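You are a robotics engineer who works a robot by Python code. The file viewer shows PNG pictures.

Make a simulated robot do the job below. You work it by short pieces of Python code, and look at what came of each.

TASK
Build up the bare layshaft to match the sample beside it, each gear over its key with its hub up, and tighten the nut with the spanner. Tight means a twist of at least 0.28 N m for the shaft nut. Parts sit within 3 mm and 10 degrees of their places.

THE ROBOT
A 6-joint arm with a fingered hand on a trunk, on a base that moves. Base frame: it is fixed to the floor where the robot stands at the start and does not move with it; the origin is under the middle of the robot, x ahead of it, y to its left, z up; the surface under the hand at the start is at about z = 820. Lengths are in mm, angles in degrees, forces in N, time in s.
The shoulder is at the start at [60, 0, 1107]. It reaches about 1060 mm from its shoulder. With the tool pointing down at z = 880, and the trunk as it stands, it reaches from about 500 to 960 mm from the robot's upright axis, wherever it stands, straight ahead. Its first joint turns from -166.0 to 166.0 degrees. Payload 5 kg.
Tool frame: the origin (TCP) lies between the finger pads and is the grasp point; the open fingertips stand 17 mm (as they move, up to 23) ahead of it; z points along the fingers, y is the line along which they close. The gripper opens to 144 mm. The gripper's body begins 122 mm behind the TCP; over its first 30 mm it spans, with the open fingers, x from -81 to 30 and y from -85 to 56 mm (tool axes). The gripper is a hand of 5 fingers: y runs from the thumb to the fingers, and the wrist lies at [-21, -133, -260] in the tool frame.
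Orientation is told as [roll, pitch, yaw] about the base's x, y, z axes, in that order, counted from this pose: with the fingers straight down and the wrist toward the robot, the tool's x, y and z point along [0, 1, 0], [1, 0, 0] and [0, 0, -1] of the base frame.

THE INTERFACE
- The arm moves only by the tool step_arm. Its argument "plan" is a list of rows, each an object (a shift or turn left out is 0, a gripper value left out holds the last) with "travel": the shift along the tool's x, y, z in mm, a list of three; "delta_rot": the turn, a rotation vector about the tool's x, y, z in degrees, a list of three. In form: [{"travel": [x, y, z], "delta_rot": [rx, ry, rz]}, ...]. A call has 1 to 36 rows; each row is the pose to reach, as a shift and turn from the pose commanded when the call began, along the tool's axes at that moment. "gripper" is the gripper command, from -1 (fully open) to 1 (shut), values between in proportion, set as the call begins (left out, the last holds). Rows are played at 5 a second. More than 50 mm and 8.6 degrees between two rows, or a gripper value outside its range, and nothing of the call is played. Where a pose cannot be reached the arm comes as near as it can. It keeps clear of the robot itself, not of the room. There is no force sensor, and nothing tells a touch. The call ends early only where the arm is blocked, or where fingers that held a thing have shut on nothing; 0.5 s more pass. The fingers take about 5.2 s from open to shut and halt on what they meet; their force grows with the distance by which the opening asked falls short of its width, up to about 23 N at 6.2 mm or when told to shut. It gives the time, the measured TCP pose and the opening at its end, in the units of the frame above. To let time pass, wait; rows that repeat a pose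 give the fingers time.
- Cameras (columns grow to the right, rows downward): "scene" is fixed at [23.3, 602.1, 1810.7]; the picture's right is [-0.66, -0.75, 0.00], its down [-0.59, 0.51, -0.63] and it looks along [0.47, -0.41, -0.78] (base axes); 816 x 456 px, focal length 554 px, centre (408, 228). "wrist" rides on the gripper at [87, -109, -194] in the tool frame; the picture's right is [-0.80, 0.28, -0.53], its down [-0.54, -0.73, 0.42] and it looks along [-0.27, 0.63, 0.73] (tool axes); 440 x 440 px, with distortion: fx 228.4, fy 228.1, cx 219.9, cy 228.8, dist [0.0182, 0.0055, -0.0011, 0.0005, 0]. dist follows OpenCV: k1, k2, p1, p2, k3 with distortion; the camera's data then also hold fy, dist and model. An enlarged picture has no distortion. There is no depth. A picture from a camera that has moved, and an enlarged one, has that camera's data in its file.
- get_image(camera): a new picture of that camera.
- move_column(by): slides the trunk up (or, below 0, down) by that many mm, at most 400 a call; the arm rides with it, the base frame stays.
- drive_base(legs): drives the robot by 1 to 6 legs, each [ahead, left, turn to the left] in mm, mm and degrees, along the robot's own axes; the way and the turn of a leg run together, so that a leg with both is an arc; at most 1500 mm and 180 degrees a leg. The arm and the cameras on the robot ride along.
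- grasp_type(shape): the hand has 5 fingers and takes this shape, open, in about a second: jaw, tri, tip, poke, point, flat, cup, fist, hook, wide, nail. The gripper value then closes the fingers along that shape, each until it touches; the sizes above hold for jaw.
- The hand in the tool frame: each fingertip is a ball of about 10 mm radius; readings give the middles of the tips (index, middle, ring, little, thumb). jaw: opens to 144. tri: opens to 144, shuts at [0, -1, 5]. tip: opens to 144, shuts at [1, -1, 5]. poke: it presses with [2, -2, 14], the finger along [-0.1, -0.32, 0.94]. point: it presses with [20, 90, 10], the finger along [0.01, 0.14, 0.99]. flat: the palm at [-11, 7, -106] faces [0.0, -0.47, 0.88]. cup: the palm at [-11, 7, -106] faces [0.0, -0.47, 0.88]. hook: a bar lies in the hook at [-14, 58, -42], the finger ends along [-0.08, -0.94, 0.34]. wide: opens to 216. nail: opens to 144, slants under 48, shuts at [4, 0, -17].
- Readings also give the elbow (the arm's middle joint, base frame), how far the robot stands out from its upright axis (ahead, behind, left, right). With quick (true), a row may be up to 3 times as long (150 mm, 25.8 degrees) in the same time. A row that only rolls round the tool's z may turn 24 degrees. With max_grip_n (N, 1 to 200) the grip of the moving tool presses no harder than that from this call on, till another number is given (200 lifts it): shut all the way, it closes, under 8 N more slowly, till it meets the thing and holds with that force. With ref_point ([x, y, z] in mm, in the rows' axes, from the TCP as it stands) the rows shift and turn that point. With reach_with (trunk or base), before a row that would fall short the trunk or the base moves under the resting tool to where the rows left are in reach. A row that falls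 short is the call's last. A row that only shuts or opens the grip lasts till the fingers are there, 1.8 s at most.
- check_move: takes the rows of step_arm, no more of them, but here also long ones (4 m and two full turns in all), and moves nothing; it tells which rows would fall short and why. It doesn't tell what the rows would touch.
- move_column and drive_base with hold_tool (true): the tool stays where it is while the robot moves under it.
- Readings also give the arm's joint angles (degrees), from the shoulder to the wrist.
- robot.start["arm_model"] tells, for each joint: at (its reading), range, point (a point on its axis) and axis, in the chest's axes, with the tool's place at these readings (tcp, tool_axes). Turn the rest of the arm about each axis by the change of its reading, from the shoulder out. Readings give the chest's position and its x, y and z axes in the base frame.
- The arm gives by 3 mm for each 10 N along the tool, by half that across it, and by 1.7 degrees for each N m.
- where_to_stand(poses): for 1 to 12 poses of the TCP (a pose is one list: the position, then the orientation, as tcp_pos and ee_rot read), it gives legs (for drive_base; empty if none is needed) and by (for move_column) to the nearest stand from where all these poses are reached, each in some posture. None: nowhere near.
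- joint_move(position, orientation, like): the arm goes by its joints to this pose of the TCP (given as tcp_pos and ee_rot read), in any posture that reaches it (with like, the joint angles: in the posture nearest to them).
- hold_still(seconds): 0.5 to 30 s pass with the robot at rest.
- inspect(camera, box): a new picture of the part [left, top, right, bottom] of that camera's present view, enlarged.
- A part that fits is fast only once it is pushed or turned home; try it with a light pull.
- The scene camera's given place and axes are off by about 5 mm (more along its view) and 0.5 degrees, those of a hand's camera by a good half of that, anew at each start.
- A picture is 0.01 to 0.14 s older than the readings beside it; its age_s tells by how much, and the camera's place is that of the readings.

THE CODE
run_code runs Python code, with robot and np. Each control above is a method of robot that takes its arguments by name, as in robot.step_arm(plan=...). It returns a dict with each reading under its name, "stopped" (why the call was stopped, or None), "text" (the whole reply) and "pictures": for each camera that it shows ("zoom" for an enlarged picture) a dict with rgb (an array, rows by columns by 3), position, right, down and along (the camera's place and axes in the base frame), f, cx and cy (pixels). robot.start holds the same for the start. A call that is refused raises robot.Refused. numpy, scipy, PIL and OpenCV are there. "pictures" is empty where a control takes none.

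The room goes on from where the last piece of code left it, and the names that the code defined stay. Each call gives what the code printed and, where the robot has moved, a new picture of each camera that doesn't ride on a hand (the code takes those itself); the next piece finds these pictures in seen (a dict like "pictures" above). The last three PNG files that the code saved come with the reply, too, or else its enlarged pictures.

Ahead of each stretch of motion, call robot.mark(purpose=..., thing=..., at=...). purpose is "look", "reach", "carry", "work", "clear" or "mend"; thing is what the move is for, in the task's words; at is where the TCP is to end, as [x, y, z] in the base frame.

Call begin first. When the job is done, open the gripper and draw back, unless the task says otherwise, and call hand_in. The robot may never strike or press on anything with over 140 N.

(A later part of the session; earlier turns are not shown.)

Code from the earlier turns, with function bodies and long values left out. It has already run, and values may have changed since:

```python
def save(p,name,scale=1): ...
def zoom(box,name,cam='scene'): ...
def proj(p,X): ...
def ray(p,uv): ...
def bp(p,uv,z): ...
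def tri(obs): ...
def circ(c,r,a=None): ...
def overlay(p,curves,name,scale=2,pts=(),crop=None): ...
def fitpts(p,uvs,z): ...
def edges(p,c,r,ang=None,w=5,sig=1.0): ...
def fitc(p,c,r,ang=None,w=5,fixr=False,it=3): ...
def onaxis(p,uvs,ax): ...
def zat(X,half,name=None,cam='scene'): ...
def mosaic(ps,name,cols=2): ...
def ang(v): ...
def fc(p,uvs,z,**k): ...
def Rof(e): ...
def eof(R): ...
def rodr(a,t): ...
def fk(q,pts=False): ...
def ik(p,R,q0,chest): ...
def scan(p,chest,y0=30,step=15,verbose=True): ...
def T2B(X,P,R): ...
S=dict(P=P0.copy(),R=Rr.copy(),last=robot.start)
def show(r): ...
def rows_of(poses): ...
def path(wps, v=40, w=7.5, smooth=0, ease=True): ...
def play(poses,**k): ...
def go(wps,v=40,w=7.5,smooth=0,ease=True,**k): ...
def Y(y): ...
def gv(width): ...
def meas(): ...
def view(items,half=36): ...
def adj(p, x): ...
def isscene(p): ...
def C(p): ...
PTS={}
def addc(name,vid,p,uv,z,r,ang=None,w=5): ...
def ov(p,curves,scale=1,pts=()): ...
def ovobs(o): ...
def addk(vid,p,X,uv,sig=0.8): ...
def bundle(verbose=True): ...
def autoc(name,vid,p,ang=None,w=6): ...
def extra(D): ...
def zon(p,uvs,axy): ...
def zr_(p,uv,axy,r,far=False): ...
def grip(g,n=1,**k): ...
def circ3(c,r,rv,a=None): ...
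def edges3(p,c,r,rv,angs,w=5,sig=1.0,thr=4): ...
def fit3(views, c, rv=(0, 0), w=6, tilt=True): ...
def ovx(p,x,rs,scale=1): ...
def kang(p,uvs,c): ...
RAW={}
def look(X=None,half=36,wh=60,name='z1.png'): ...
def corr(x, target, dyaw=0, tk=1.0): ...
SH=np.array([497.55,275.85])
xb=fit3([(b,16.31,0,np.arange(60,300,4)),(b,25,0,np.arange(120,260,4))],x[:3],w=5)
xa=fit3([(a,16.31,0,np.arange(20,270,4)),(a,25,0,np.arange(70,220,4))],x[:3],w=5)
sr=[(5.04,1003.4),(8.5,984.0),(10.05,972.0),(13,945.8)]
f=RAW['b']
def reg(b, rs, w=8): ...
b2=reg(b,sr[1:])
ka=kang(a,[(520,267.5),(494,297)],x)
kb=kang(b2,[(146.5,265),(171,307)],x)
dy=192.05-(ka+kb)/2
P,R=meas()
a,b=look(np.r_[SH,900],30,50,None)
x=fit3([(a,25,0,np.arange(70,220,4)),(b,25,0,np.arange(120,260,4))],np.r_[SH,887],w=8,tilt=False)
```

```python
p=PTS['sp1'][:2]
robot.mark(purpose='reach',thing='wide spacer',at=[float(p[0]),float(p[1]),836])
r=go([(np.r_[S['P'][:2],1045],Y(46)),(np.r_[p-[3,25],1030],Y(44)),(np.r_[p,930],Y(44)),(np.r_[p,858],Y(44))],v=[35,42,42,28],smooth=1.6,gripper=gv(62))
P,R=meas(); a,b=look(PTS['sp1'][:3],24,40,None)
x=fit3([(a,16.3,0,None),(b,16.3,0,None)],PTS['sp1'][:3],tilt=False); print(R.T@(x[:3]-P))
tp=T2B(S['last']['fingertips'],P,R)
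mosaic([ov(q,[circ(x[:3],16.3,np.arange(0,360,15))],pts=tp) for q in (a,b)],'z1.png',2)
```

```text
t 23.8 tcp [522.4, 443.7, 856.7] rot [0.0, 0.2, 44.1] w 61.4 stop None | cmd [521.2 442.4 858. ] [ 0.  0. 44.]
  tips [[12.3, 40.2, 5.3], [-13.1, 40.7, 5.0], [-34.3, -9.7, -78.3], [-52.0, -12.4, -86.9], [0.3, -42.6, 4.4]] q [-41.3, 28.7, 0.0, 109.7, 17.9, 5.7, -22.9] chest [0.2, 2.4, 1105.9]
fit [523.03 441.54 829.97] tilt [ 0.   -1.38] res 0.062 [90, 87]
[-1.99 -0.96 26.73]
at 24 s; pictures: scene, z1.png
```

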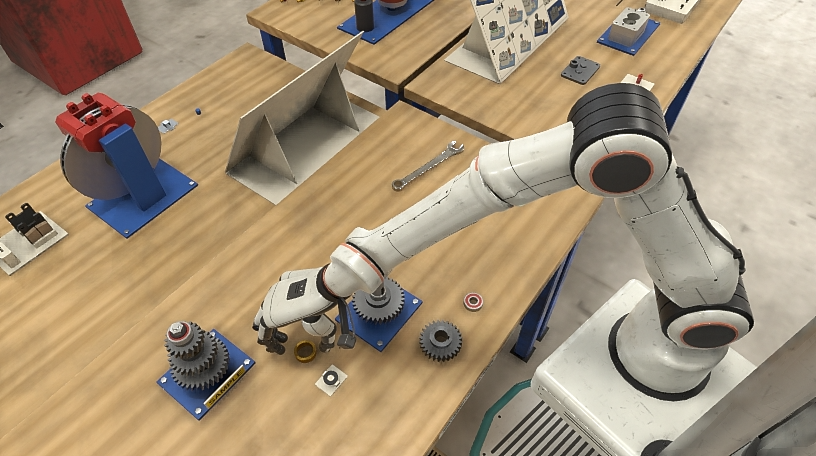

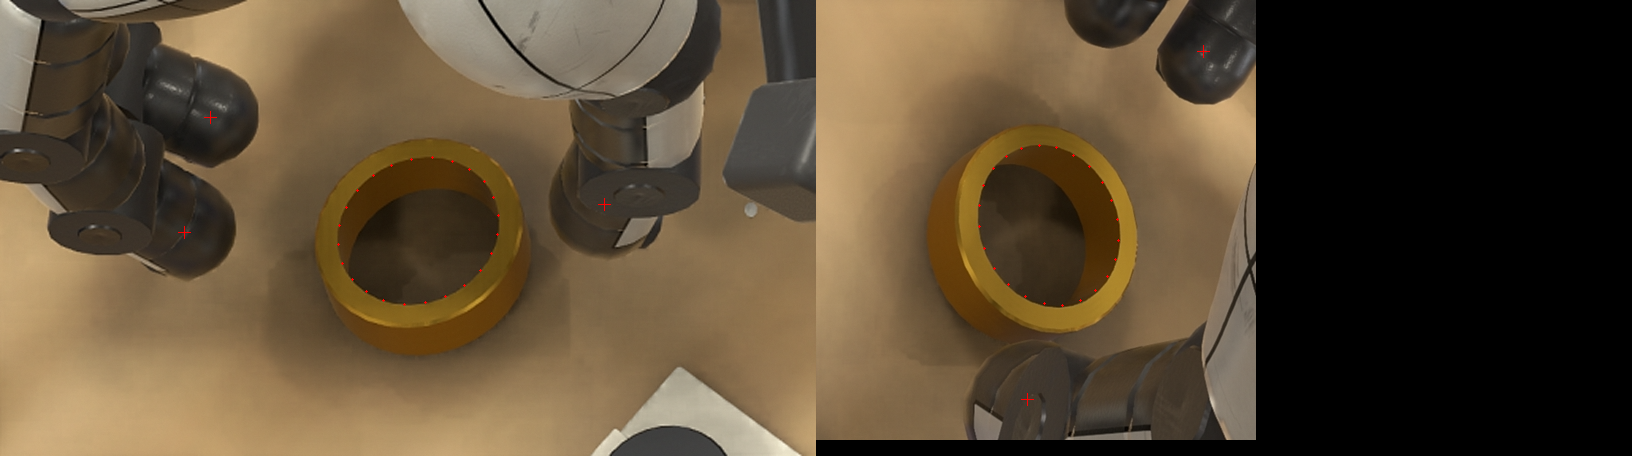

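```python
r=go([(np.r_[p-[1.2,1.2],836.2],Y(44))],v=14)
r=grip(1,max_grip_n=14)
a,b=look(PTS['sp1'][:3],24,40,'z1.png')
if 33<r['grip_width']<42:
    robot.mark(purpose='carry',thing='wide spacer',at=[float(SH[0]),float(SH[1]),903])
    q=SH-[0.8,0.8]
    r=go([(np.r_[S['P'][:2],900],Y(44)),(np.r_[p-[6,50],1035],Y(44)),(np.r_[q,1042],Y(46)),(np.r_[q,1000],Y(46))],v=[30,40,40,16],smooth=1.6)
    P,R=meas(); a,b=look(P-[0,0,2],24,40,'z2.png')
```

```text
t 24.9 tcp [520.3, 441.7, 836.6] rot [-0.2, 0.1, 43.8] w 61.0 stop None | cmd [520.  441.2 836.2] [ 0.  0. 44.]
  tips [[12.3, 40.2, 5.3], [-13.1, 40.7, 5.0], [-34.3, -9.7, -78.3], [-52.0, -12.4, -86.9], [0.3, -42.6, 4.4]] q [-41.3, 30.6, 0.0, 110.1, 32.3, 3.3, -36.0] chest [0.1, 2.3, 1106.0]
t 27.0 tcp [519.7, 439.7, 837.0] rot [0.0, 0.3, 43.8] w 32.8 stop None | cmd [520.  441.2 836.2] [ 0.  0. 44.]
  tips [[13.3, 24.2, 4.4], [-12.3, 24.6, 4.7], [-35.5, -9.7, -85.5], [-51.2, -11.4, -94.1], [-0.7, -30.2, 4.4]] q [-41.2, 30.5, 0.0, 110.1, 31.8, 3.6, -35.7] chest [-0.2, 2.1, 1105.9]
at 27 s; pictures: scene, z1.png
```

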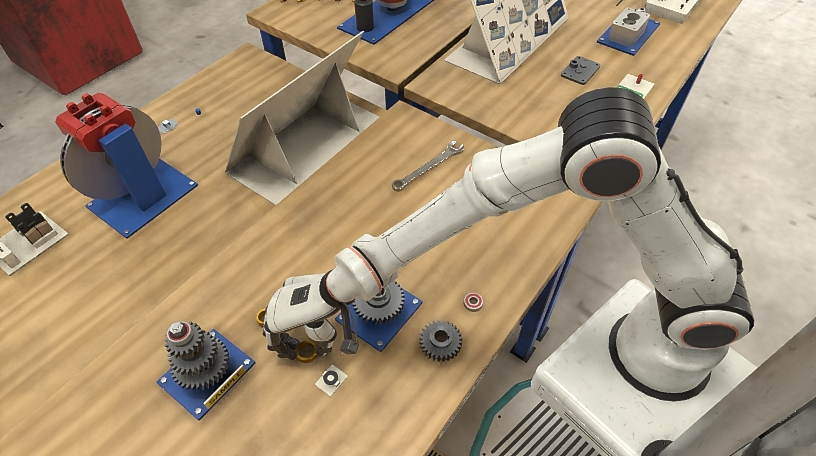

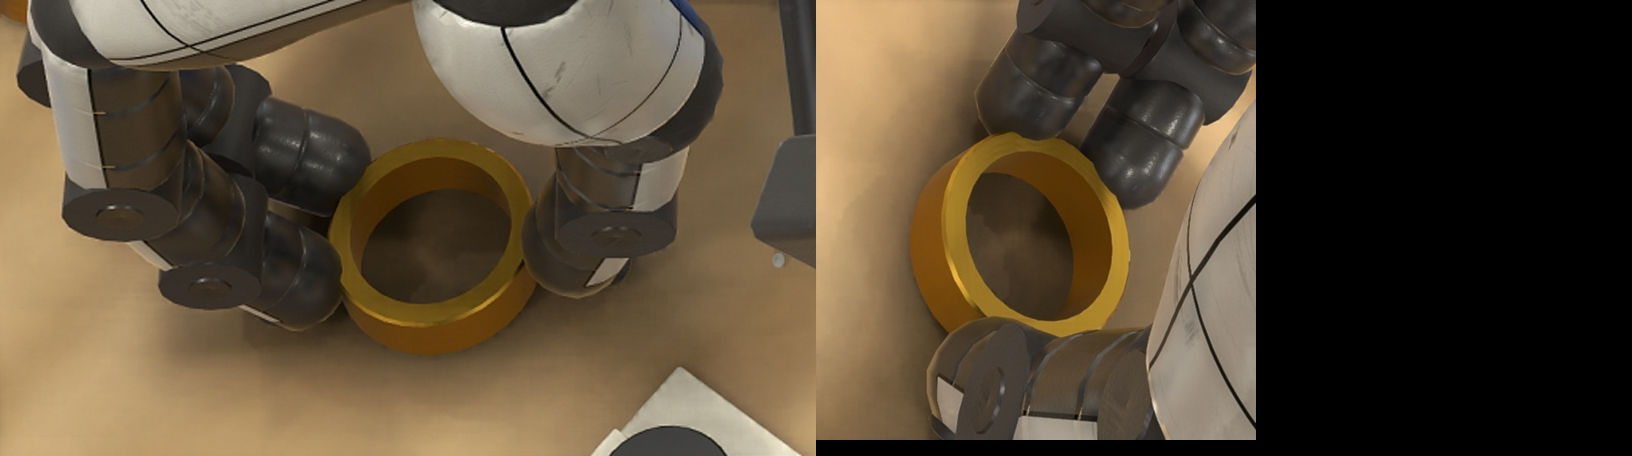

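```python
def simq(poses,q=None,pr=True):
    q=np.array(S['last']['joint angles']) if q is None else q; ch=np.array(S['last']['chest position']); Q=[q];E=[]
    for p_,R_ in poses:
        q,e=ik(p_,R_,q,ch);Q.append(q);E.append(e)
    Q=np.array(Q)
    if pr: print('n',len(poses),'err',round(max(E),2),'maxstep',np.abs(np.diff(Q,axis=0)).max(0).round(0),'min',Q.min(0).round(0),'max',Q.max(0).round(0),'end',Q[-1].round(0))
    return Q
robot.mark(purpose='carry',thing='wide spacer',at=[float(SH[0]),float(SH[1]),903])
q=SH-[0.3,0.3]
ps=path([(np.r_[S['P'][:2],880],Y(44)),(np.r_[p-[4,30],1038],Y(44)),(np.r_[q,1045],Y(50)),(np.r_[q,968],Y(50))],v=[25,40,40,20],smooth=1.6);simq(ps)
r=play(ps)
P,R=meas(); a,b=look(P+[0,0,8],24,44,None); b2=reg(b,sr[:3])
xa=fit3([(a,16.3,0,np.arange(0,290,4))],P-[0,0,3],w=12);xb=fit3([(b2,16.3,0,np.arange(50,330,4))],P-[0,0,3],w=12)
mosaic([ovx(a,xa,[(16.3,0),(20.5,-14)],2),ovx(b2,xb,[(16.3,0),(20.5,-14)],2)],'z1.png',1)
```

```text
n 15 err 0.0 maxstep [ 4.  4.  0.  4. 13.  6. 12.] min [-41.  -2.   0. 108.   1.   4. -71.] max [-23.  30.   0. 126.  38.  36. -16.] end [-23.   3.   0. 126.  38.  27. -71.]
t 30.6 tcp [496.7, 276.0, 966.5] rot [-0.1, 0.2, 50.1] w 31.4 stop None | cmd [497.2 275.6 968. ] [ 0.  0. 50.]
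  tips [[12.9, 24.8, 5.7], [-12.0, 24.5, 5.9], [-36.3, -5.8, -92.8], [-51.3, -7.9, -101.4], [0.9, -30.1, 3.5]] q [-23.5, 2.9, 0.0, 126.3, 37.2, 26.3, -70.1] chest [1.5, 0.9, 1106.8]
fit [ 497.32  276.13 1004.85] tilt [-0.  0.] res 0.046 [83, 48, 48]
fit [493.26 277.71 968.46] tilt [0.52 0.38] res 0.037 [65]
fit [495.35 276.11 964.64] tilt [0.19 0.22] res 0.051 [69]
at 31 s; pictures: scene, z1.png
```

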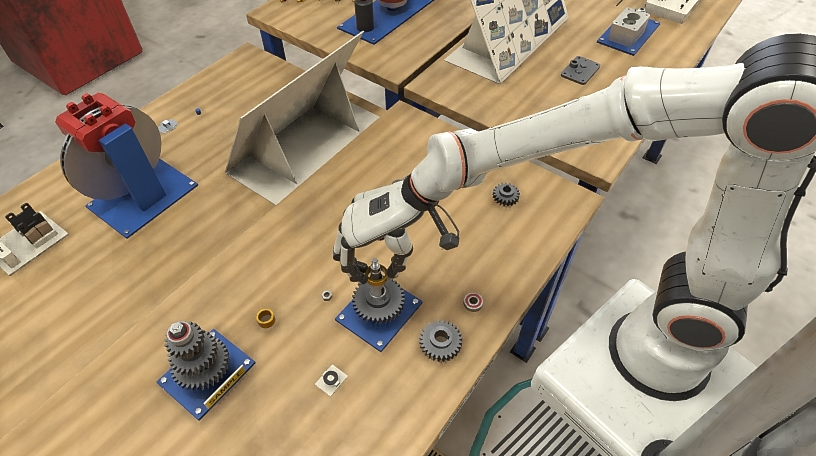

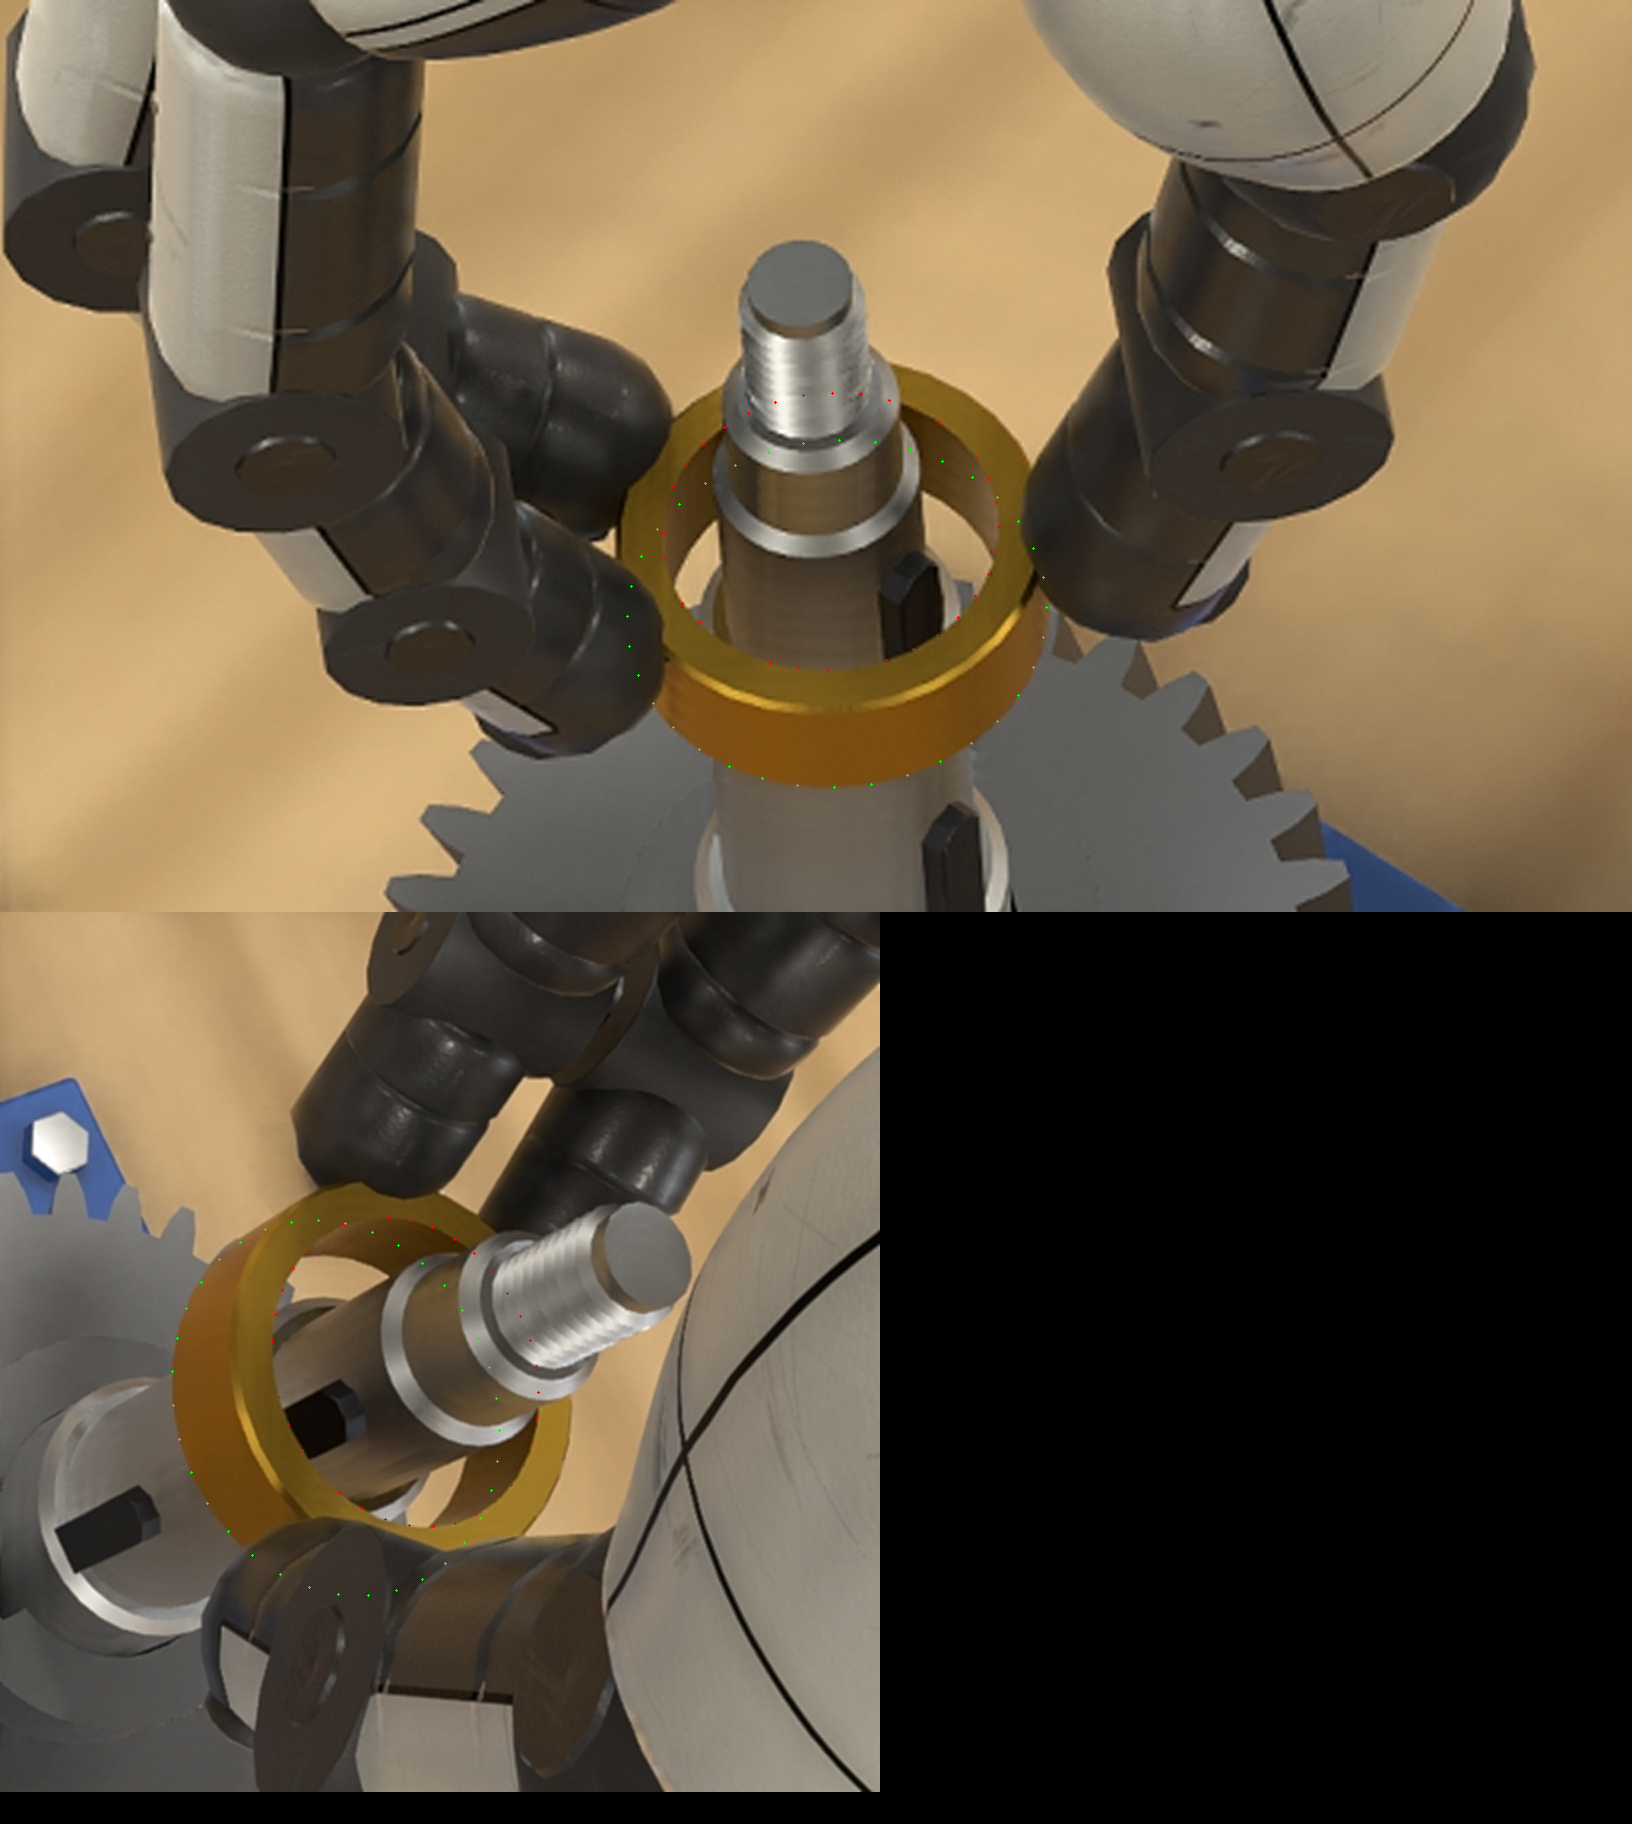

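```python
KD=np.array([np.cos(np.radians(192.05)),np.sin(np.radians(192.05))])
r=go([corr(xb,np.r_[SH+1.7*KD,928+14]),corr(xb,np.r_[SH+1.7*KD,917+14]),corr(xb,np.r_[SH+0.3*KD,905+14])],v=[14,6,6])
P,R=meas(); a,b=look(P+[0,0,20],24,50,None); b2=reg(b,sr[2:])
xa=fit3([(a,16.3,0,np.arange(40,250,4))],np.r_[SH,919],w=10);xb=fit3([(b2,16.3,0,np.arange(80,280,4)),(b2,20.5,-14,np.arange(120,220,4))],np.r_[SH,919],w=8)
def onz(xa,z): o=a['position']; return o+(xa[:3]-o)*(z-o[2])/(xa[2]-o[2])
print(onz(xa,xb[2]))
mosaic([ovx(a,xa,[(16.3,0),(20.5,-14)],2),ovx(b2,xb,[(16.3,0),(20.5,-14)],2)],'z1.png',1)
```

```text
t 32.3 tcp [499.6, 275.5, 921.5] rot [-0.1, 0.3, 50.1] w 31.8 stop None | cmd [499.1 275.2 922.4] [-0.3  0.  50. ]
  tips [[12.9, 24.8, 5.7], [-12.0, 24.5, 5.9], [-36.3, -5.8, -92.8], [-51.3, -7.9, -101.4], [0.9, -30.1, 3.5]] q [-23.3, 8.2, 0.0, 127.8, 52.5, 21.5, -84.1] chest [1.6, 0.9, 1106.8]
fit [ 497.9   275.32 1002.87] tilt [-0. -0.] res 0.052 [34, 47]
fit [496.56 277.14 921.63] tilt [0.54 0.15] res 0.05 [53]
fit [498.08 275.9  918.44] tilt [0.28 1.14] res 0.059 [50, 25]
[498.25 275.95 918.44]
at 32 s; pictures: scene, z1.png
```

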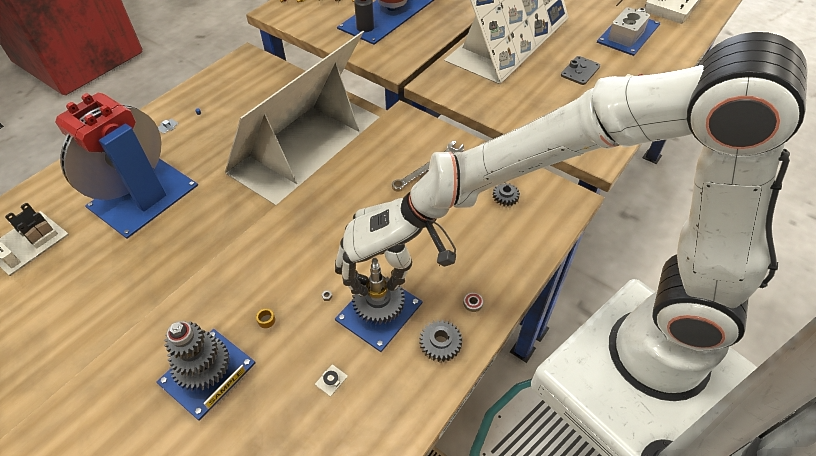

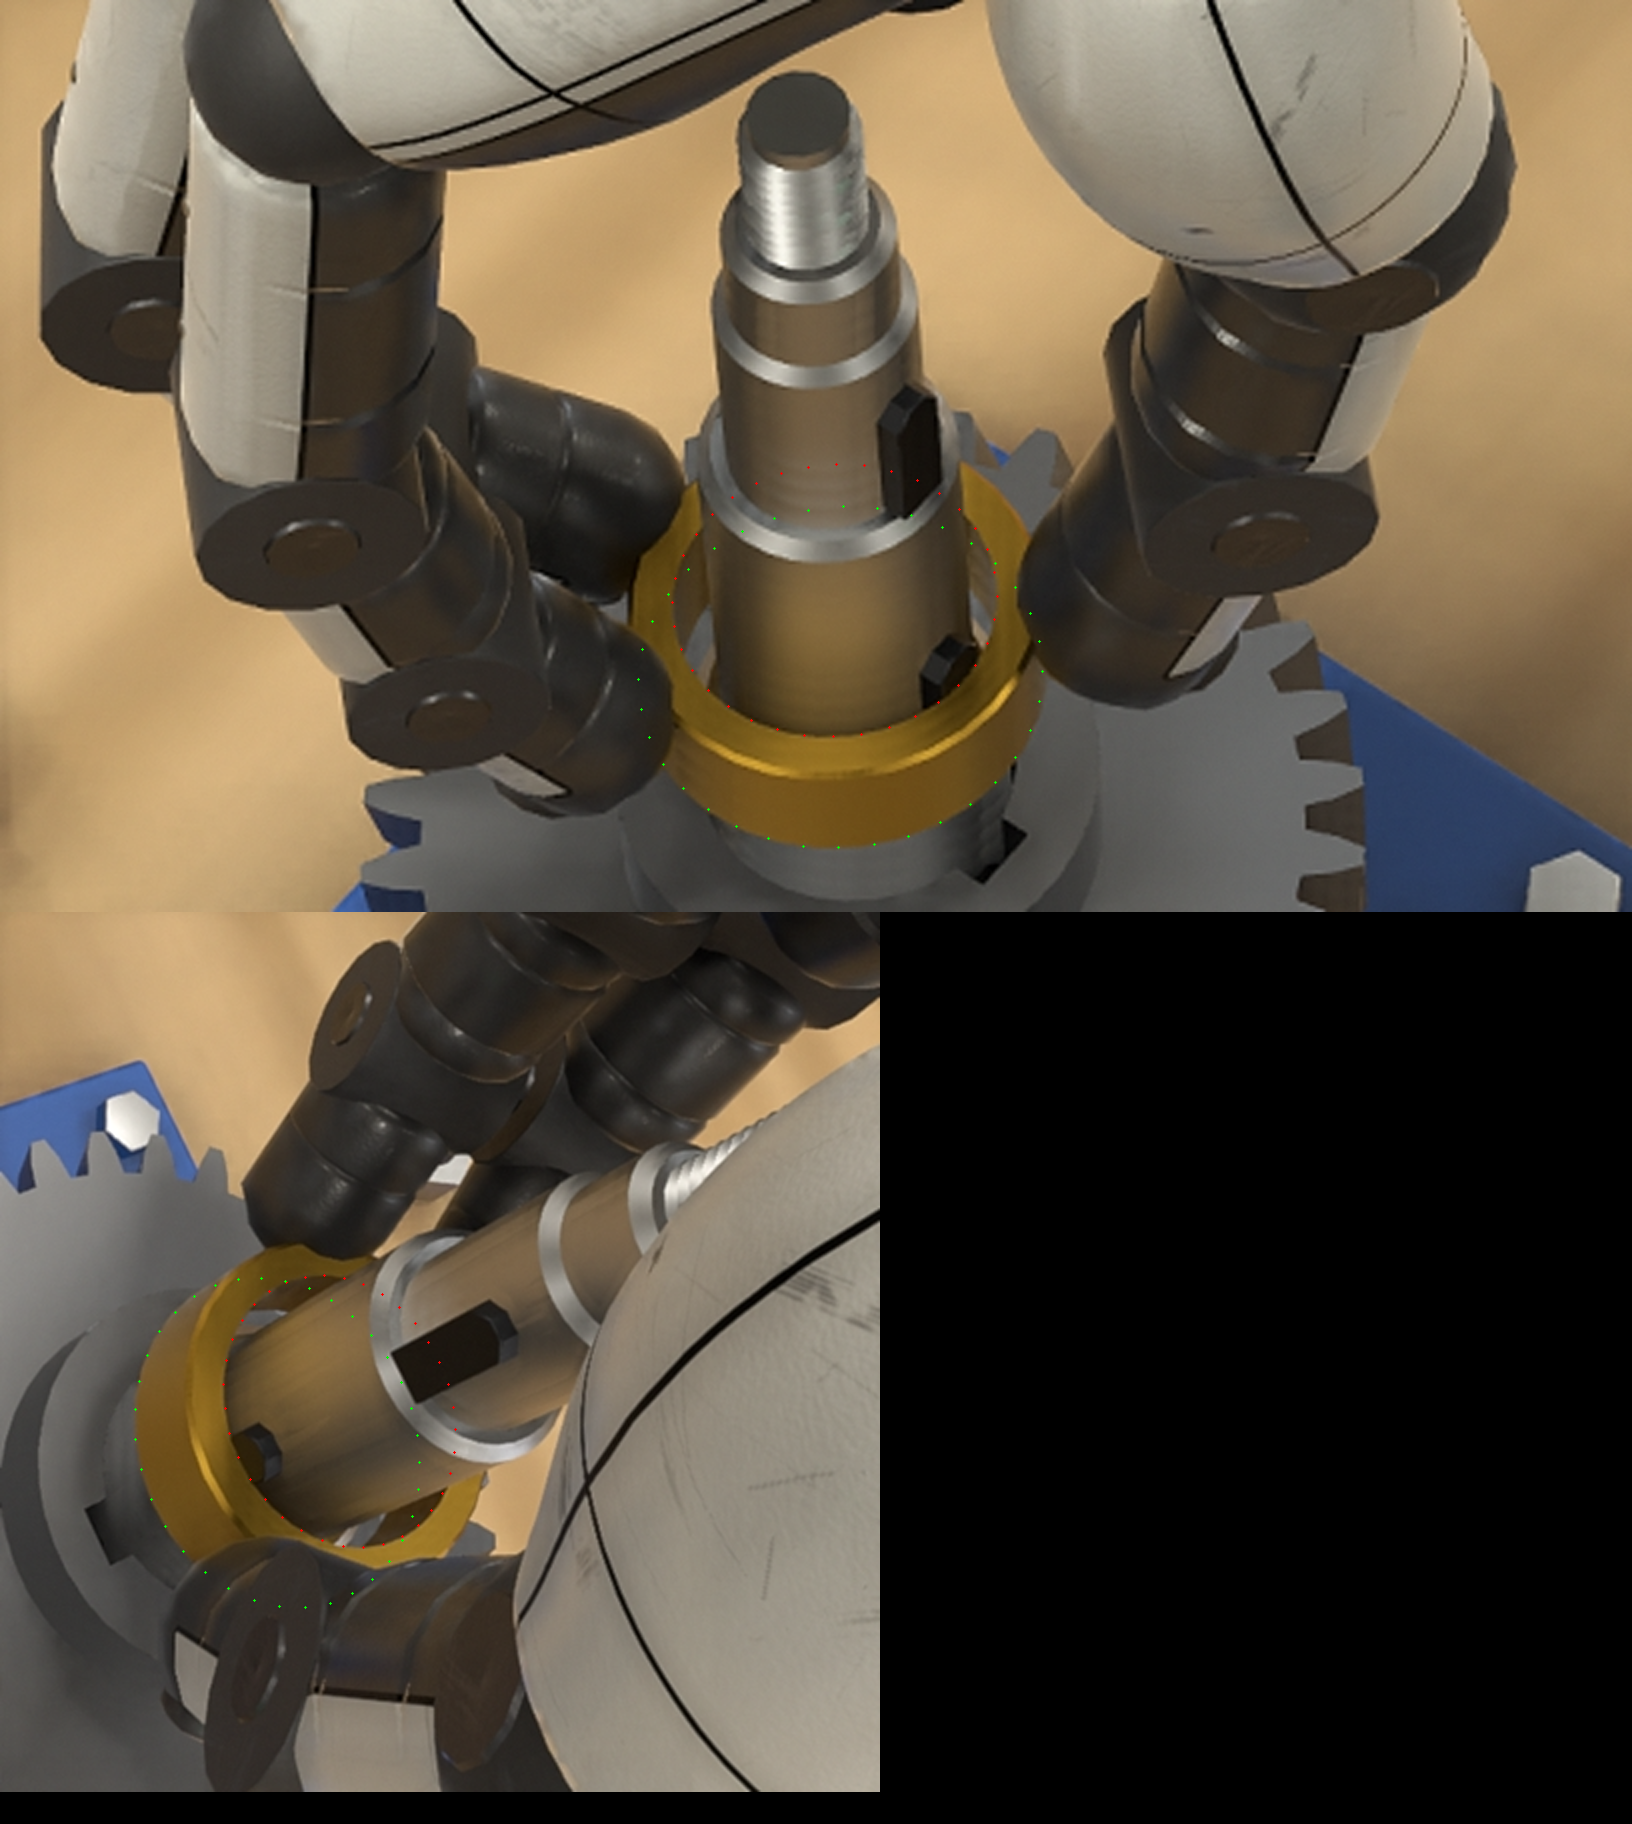

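```python
r=go([corr(xb,np.r_[SH,916],0,0.6),corr(xb,np.r_[SH,901],0,0.6)],v=[3,5])
P,R=meas(); a,b=look(P+[0,0,20],24,50,None); b2=reg(b,sr[3:])
xb=fit3([(b2,20.5,-14,np.arange(120,220,4)),(a,20.5,-14,np.arange(110,220,4))],np.r_[SH,901],w=6,tilt=False)
mosaic([ovx(q,np.r_[SH,901,0,0],[(16.3,0),(20.5,-14)],1) for q in (a,b2)],'z1.png',2)
```

```text
t 34.3 tcp [499.6, 275.0, 905.1] rot [-1.1, -0.1, 50.1] w 31.7 stop None | cmd [498.6 275.2 904.9] [-0.9 -0.3 50. ]
  tips [[12.9, 24.8, 5.7], [-12.0, 24.5, 5.9], [-36.3, -5.8, -92.8], [-51.3, -7.9, -101.4], [0.9, -30.1, 3.5]] q [-23.8, 9.7, 0.0, 129.0, 61.4, 18.7, -92.0] chest [1.5, 0.9, 1106.8]
fit [ 495.58  274.81 1004.11] tilt [-0. -0.] res 0.036 [41]
fit [497.7  276.02 902.11] tilt [-0.  0.] res 0.084 [24, 25]
at 34 s; pictures: scene, z1.png
```

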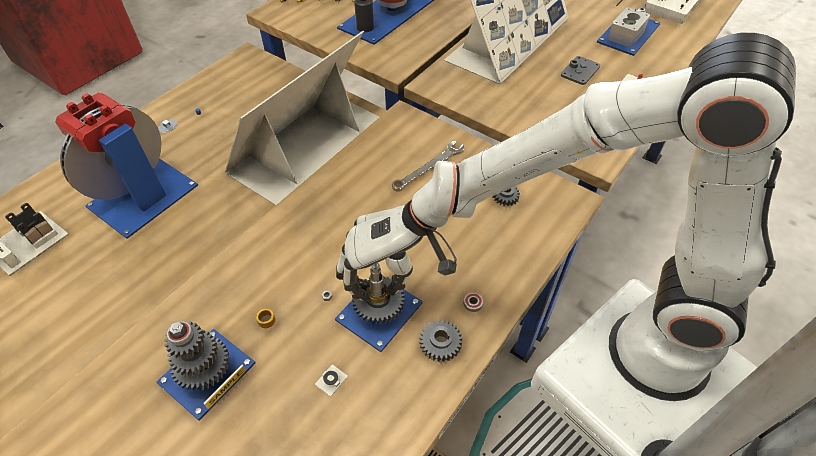

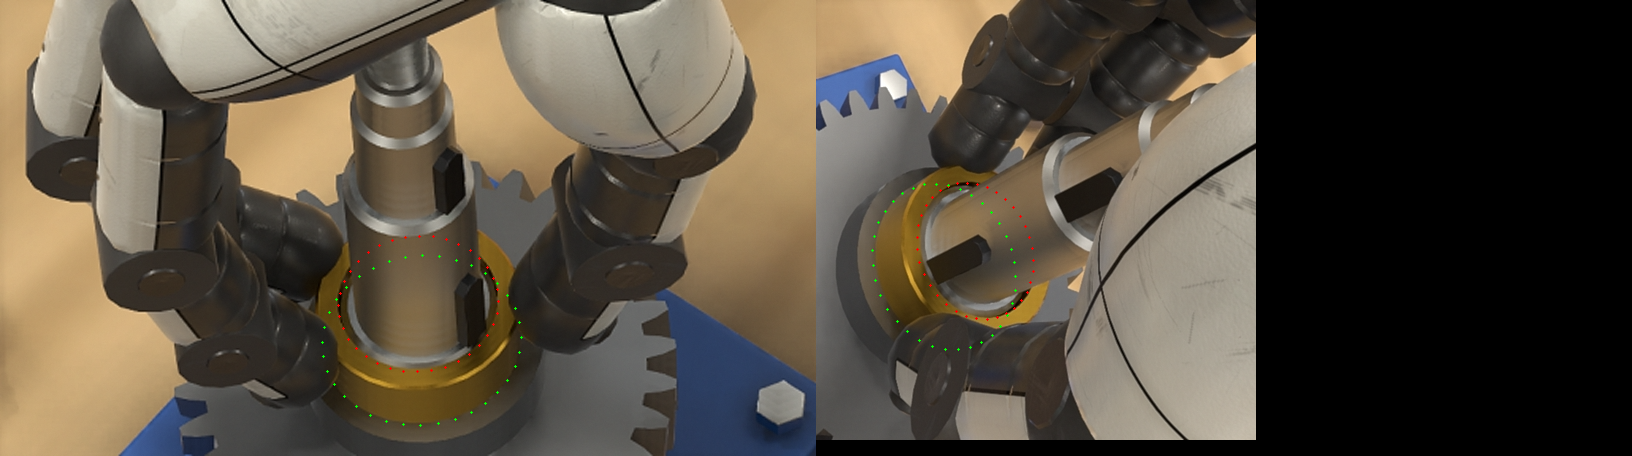

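```python
robot.mark(purpose='clear',thing='wide spacer',at=[float(SH[0]),float(SH[1]),1040])
r=grip(gv(48))
p=PTS['g2'][:2]
robot.mark(purpose='reach',thing='middle gear',at=[float(p[0]),float(p[1]),836])
ps=path([(np.r_[S['P'][:2],1048],Y(56)),(np.r_[p+[22,6],1035],Y(78)),(np.r_[p,950],Y(85)),(np.r_[p,866],Y(85))],v=[35,42,42,28],smooth=1.6);simq(ps)
c=robot.check_move(plan=rows_of(ps+[(np.r_[p,836],Y(85))]));print(c['text'][:600])
```

```text
t 35.8 tcp [498.9, 275.1, 904.9] rot [-1.1, -0.1, 50.1] w 46.5 stop None | cmd [498.6 275.2 904.9] [-0.9 -0.3 50. ]
  tips [[12.3, 34.6, 5.9], [-11.9, 34.3, 5.8], [-35.0, -9.3, -81.0], [-52.3, -12.0, -91.2], [-0.1, -35.9, 4.6]] q [-23.9, 9.8, 0.0, 129.0, 61.9, 18.6, -92.4] chest [1.6, 0.9, 1106.8]
n 14 err 0.0 maxstep [ 1.  4.  0.  4. 12.  6. 11.] min [ -24.  -12.    0.  121.   26.   19. -137.] max [-17.  10.   0. 142.  62.  56. -71.] end [ -17.    6.    0.  142.   57.   43. -137.]
every row is in reach
fingertips at the last pose, as now bent (base frame): [[355.0, 265.0, 830.0], [379.0, 263.0, 830.0], [398.0, 218.0, 917.0], [415.0, 215.0, 927.0], [361.0, 195.0, 831.0]]
at 36 s; pictures: scene
```

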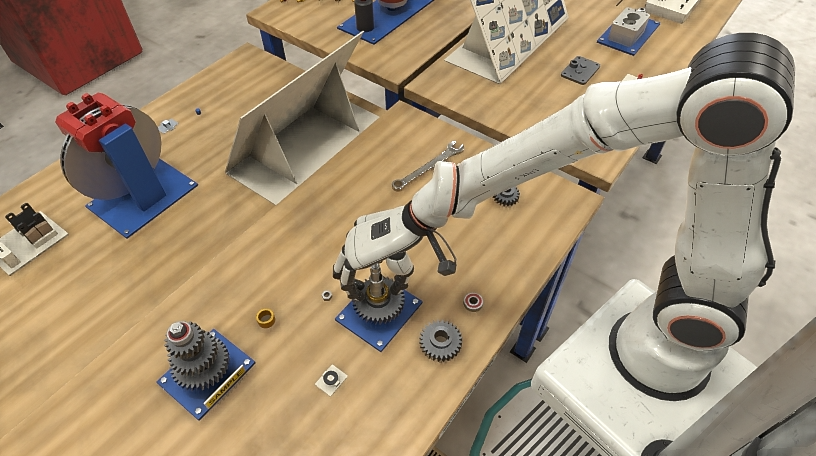

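```python
r=play(ps,gripper=gv(104))
P,R=meas(); a,b=look(PTS['g2'][:3],40,50,None)
V4=view(dict(g2=PTS['g2'][:3]))
autoc('g2',4,V4['g2'],w=10); bundle(False); print(PTS['g2'],R.T@(PTS['g2'][:3]-P))
tp=T2B(S['last']['fingertips'],P,R)
zz=C(zat(np.r_[SH-[0,9],900],24))
mosaic([ov(q,[circ(PTS['g2'][:3],13.3,np.arange(0,360,15))],pts=tp) for q in (a,b)]+[ovx(zz,np.r_[SH,901,0,0],[(16.3,0),(20.5,-14)]),V4['full']],'z1.png',2)
```

```text
t 39.2 tcp [363.9, 230.3, 865.3] rot [0.3, 0.1, 85.0] w 105.9 stop None | cmd [363.1 230.2 866. ] [ 0.  0. 85.]
  tips [[12.4, 61.2, 5.2], [-12.1, 62.0, 5.8], [-34.2, -11.1, -78.0], [-50.5, -11.7, -88.3], [-1.0, -62.7, 4.6]] q [-16.8, 6.4, 0.0, 141.7, 56.0, 43.4, -136.8] chest [1.3, 0.7, 1106.8]
g2 4 [365.32 229.9  847.97] 13.14 0.034 66
cost 19.6 {'s': array([-4.7 ,  0.69, -9.04, -0.18, -0.07,  0.32]), 'w': array([-1.37, -0.01, -3.19,  0.01, -0.28,  0.23])} [1.56 1.54 1.09 0.08 0.08 0.05 0.43 0.68 0.59 0.1  0.07 0.07]
[363.56 229.29 845.81  13.35] [ 0.15 -1.01 19.5 ]
at 39 s; pictures: scene, z1.png
```

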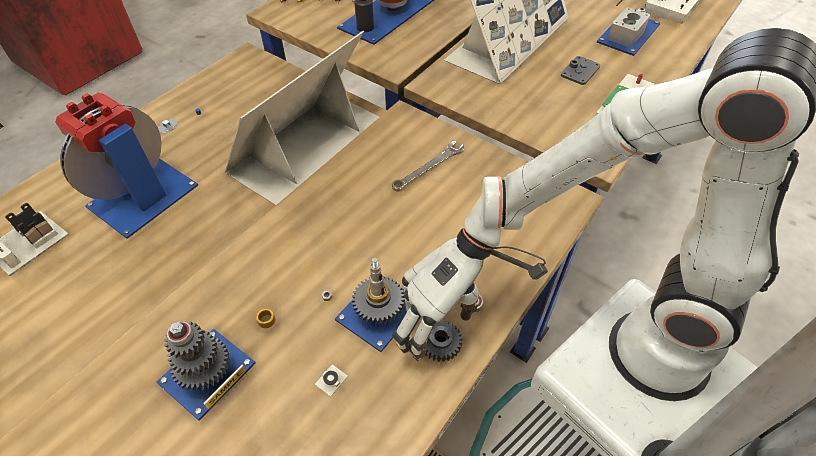

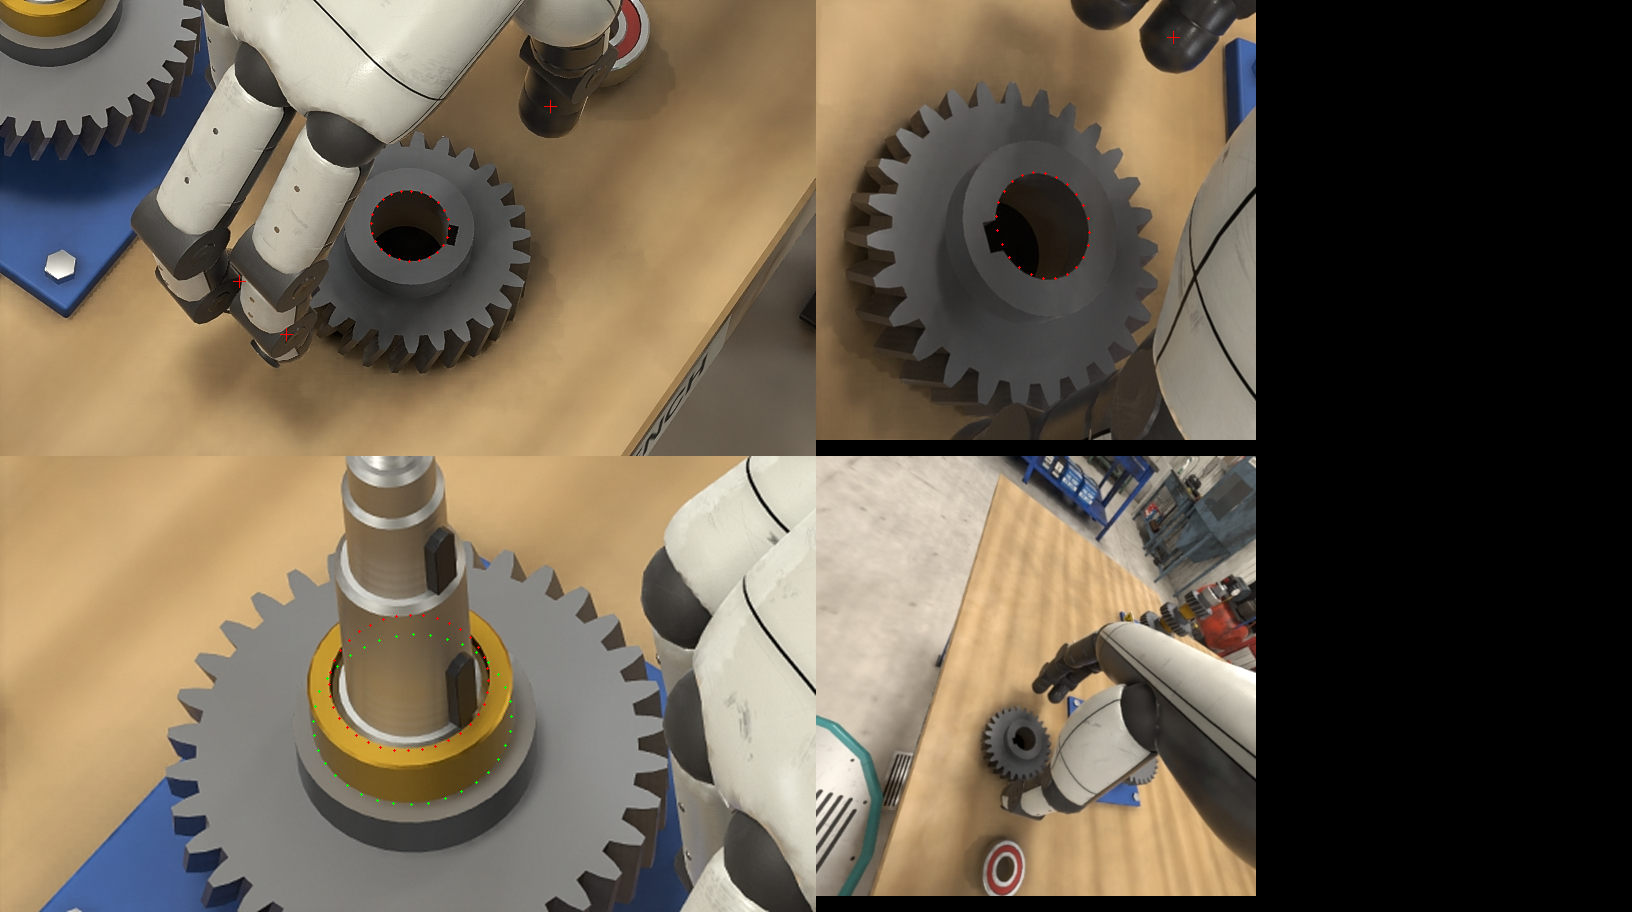

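```python
V4.update(view(dict(brg=PTS['brg'][:3]))); autoc('brg',4,V4['brg'],w=8)
def extra(D): return [(D['tip'][0]-D['collar'][0])/0.1,(D['tip'][1]-D['collar'][1])/0.1,(D['g1'][2]-D['g3'][2]-2)/1,(D['g1'][2]-D['g2'][2]-2)/.3,(D['g1'][2]-D['sp1'][2]-14)/.3,(D['g1'][2]-D['sp2'][2]-8)/.3,(D['nut'][2]+2-D['brg'][2])/0.5,(D['g1'][3]-16.33)/0.1]
bundle(); SH=PTS['tip'][:2].copy(); p=PTS['g2'][:2]
r=go([(np.r_[p-[0.4,0.4],836.3],Y(85))],v=16)
r=grip(1,max_grip_n=200)
if 70<r['grip_width']<84:
    robot.mark(purpose='carry',thing='middle gear',at=[float(SH[0]),float(SH[1]),918])
    ps=path([(np.r_[S['P'][:2],870],Y(85)),(np.r_[p+[10,3],1040],Y(80)),(np.r_[SH,1048],Y(62.4)),(np.r_[SH,996],Y(62.4))],v=[18,38,36,16],smooth=1.6);simq(ps)
    r=play(ps)
    P,R=meas(); a,b=look(P,26,46,None); b2=reg(b,sr[:1])
    xa=fit3([(a,13.35,0,None)],P+[0,0,8.5],w=12);xb=fit3([(b2,13.35,0,None),(b2,22,0,np.arange(130,280,4))],P+[0,0,8.5],w=10); print(onz(xa,xb[2]))
    mosaic([ovx(a,xa,[(13.3,0),(22,0),(42,-10)],2),ovx(b2,xb,[(13.3,0),(22,0),(42,-10)],2)],'z1.png',1)
```

```text
brg 4 [386.49 120.29 830.92] 8.82 0.021 72
  res tip* s 0.64
  res tip* s 1.03
  res tip* k 2.31
  res tip* s 1.63
  res tip* s 0.85
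cost 17.7 {'s': array([-4.85,  0.75, -9.07, -0.18, -0.07,  0.33]), 'w': array([-1.38,  0.01, -3.26,  0.02, -0.28,  0.25])} [1.46 1.43 1.05 0.07 0.07 0.05 0.42 0.63 0.54 0.09 0.06 0.07]
g1 [693.15 236.32 847.53  16.33] [0.5  0.39 0.72]
g3 [ 540.56 -154.39  844.79   10.36] [0.63 0.51 0.88]
g2 [363.69 229.23 845.47  13.36] [0.4  0.41 0.73]
ring [735.85  19.36 831.7   10.68] [0.63 0.45 0.85]
nut [597.05 335.26 829.1    6.26] [0.49 0.42 0.73]
sp2 [632.65 461.03 839.59  13.28] [0.58 0.51 0.75]
wash [442.74 438.28 833.19   6.55] [0.53 0.49 0.77]
tip [ 497.63  275.76 1003.17    5.05] [0.43 0.36 0.65]
collar [497.65 275.74 858.76  20.87] [0.43 0.36 0.7 ]
sp1 [521.07 442.51 833.43  16.31] [0.54 0.48 0.75]
brg [383.32 117.84 831.15   8.85] [0.41 0.44 0.83]
h1 [498.49 275.8  997.15  16.43] [0.55 0.39 0.82]
{0: array([-0.06,  0.02,  0.11, -0.04, -0.  , -0.01]), 1: array([ 0.03,  0.03, -0.15,  0.02,  0.03,  0.06]), 2: array([-0.08, -0.03, -0.03,  0.01, -0.08, -0.04]), 3: array([-0.13,  0.09,  0.01, -0.02, -0.03,  0.01]), 4: array([ 0.09, -0.03,  0.01,  0.01,  0.03,  0.  ])}
t 40.1 tcp [365.7, 229.4, 836.8] rot [0.1, -0.1, 85.0] w 105.7 stop None | cmd [363.3 228.8 836.3] [ 0.  0. 85.]
  tips [[12.4, 61.2, 5.2], [-11.4, 62.2, 5.8], [-34.2, -11.1, -78.0], [-50.5, -11.7, -88.3], [-1.0, -62.7, 4.6]] q [-16.5, 11.5, 0.0, 141.7, 63.2, 41.7, -144.9] chest [1.2, 0.6, 1106.9]
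t 42.4 tcp [366.1, 229.5, 837.6] rot [0.1, 0.0, 84.9] w 73.5 stop None | cmd [363.3 228.8 836.3] [ 0.  0. 85.]
  tips [[13.2, 46.2, 5.6], [-12.9, 46.5, 5.1], [-35.4, -9.6, -86.0], [-51.0, -9.7, -93.0], [0.1, -50.2, 4.4]] q [-16.6, 11.4, 0.0, 141.7, 63.1, 41.5, -144.5] chest [1.3, 0.7, 1106.8]
n 15 err 0.0 maxstep [1. 5. 0. 4. 7. 4. 9.] min [ -20.  -14.    0.  119.   27.   40. -144.] max [-17.  11.   0. 142.  63.  59. -81.] end [-20.   4.   0. 121.  35.  40. -86.]
t 45.8 tcp [499.7, 275.3, 995.6] rot [0.0, 0.2, 62.3] w 72.2 stop None | cmd [497.6 275.8 996. ] [ 0.   0.  62.4]
  tips [[13.2, 46.2, 5.6], [-12.2, 44.5, 6.0], [-36.3, -5.7, -92.7], [-53.4, -7.7, -99.9], [0.8, -50.5, 3.9]] q [-20.5, 3.6, 0.0, 120.9, 34.1, 40.2, -84.9] chest [1.8, 1.0, 1106.8]
fit [ 497.13  275.3  1003.76] tilt [ 0. -0.] res 0.053 [89]
fit [ 496.45  275.6  1003.86] tilt [-0.24  0.29] res 0.051 [84]
fit [ 497.06  275.75 1003.37] tilt [-0.23  0.26] res 0.054 [87, 36]
[ 496.74  275.4  1003.37]
at 46 s; pictures: scene, z1.png
```

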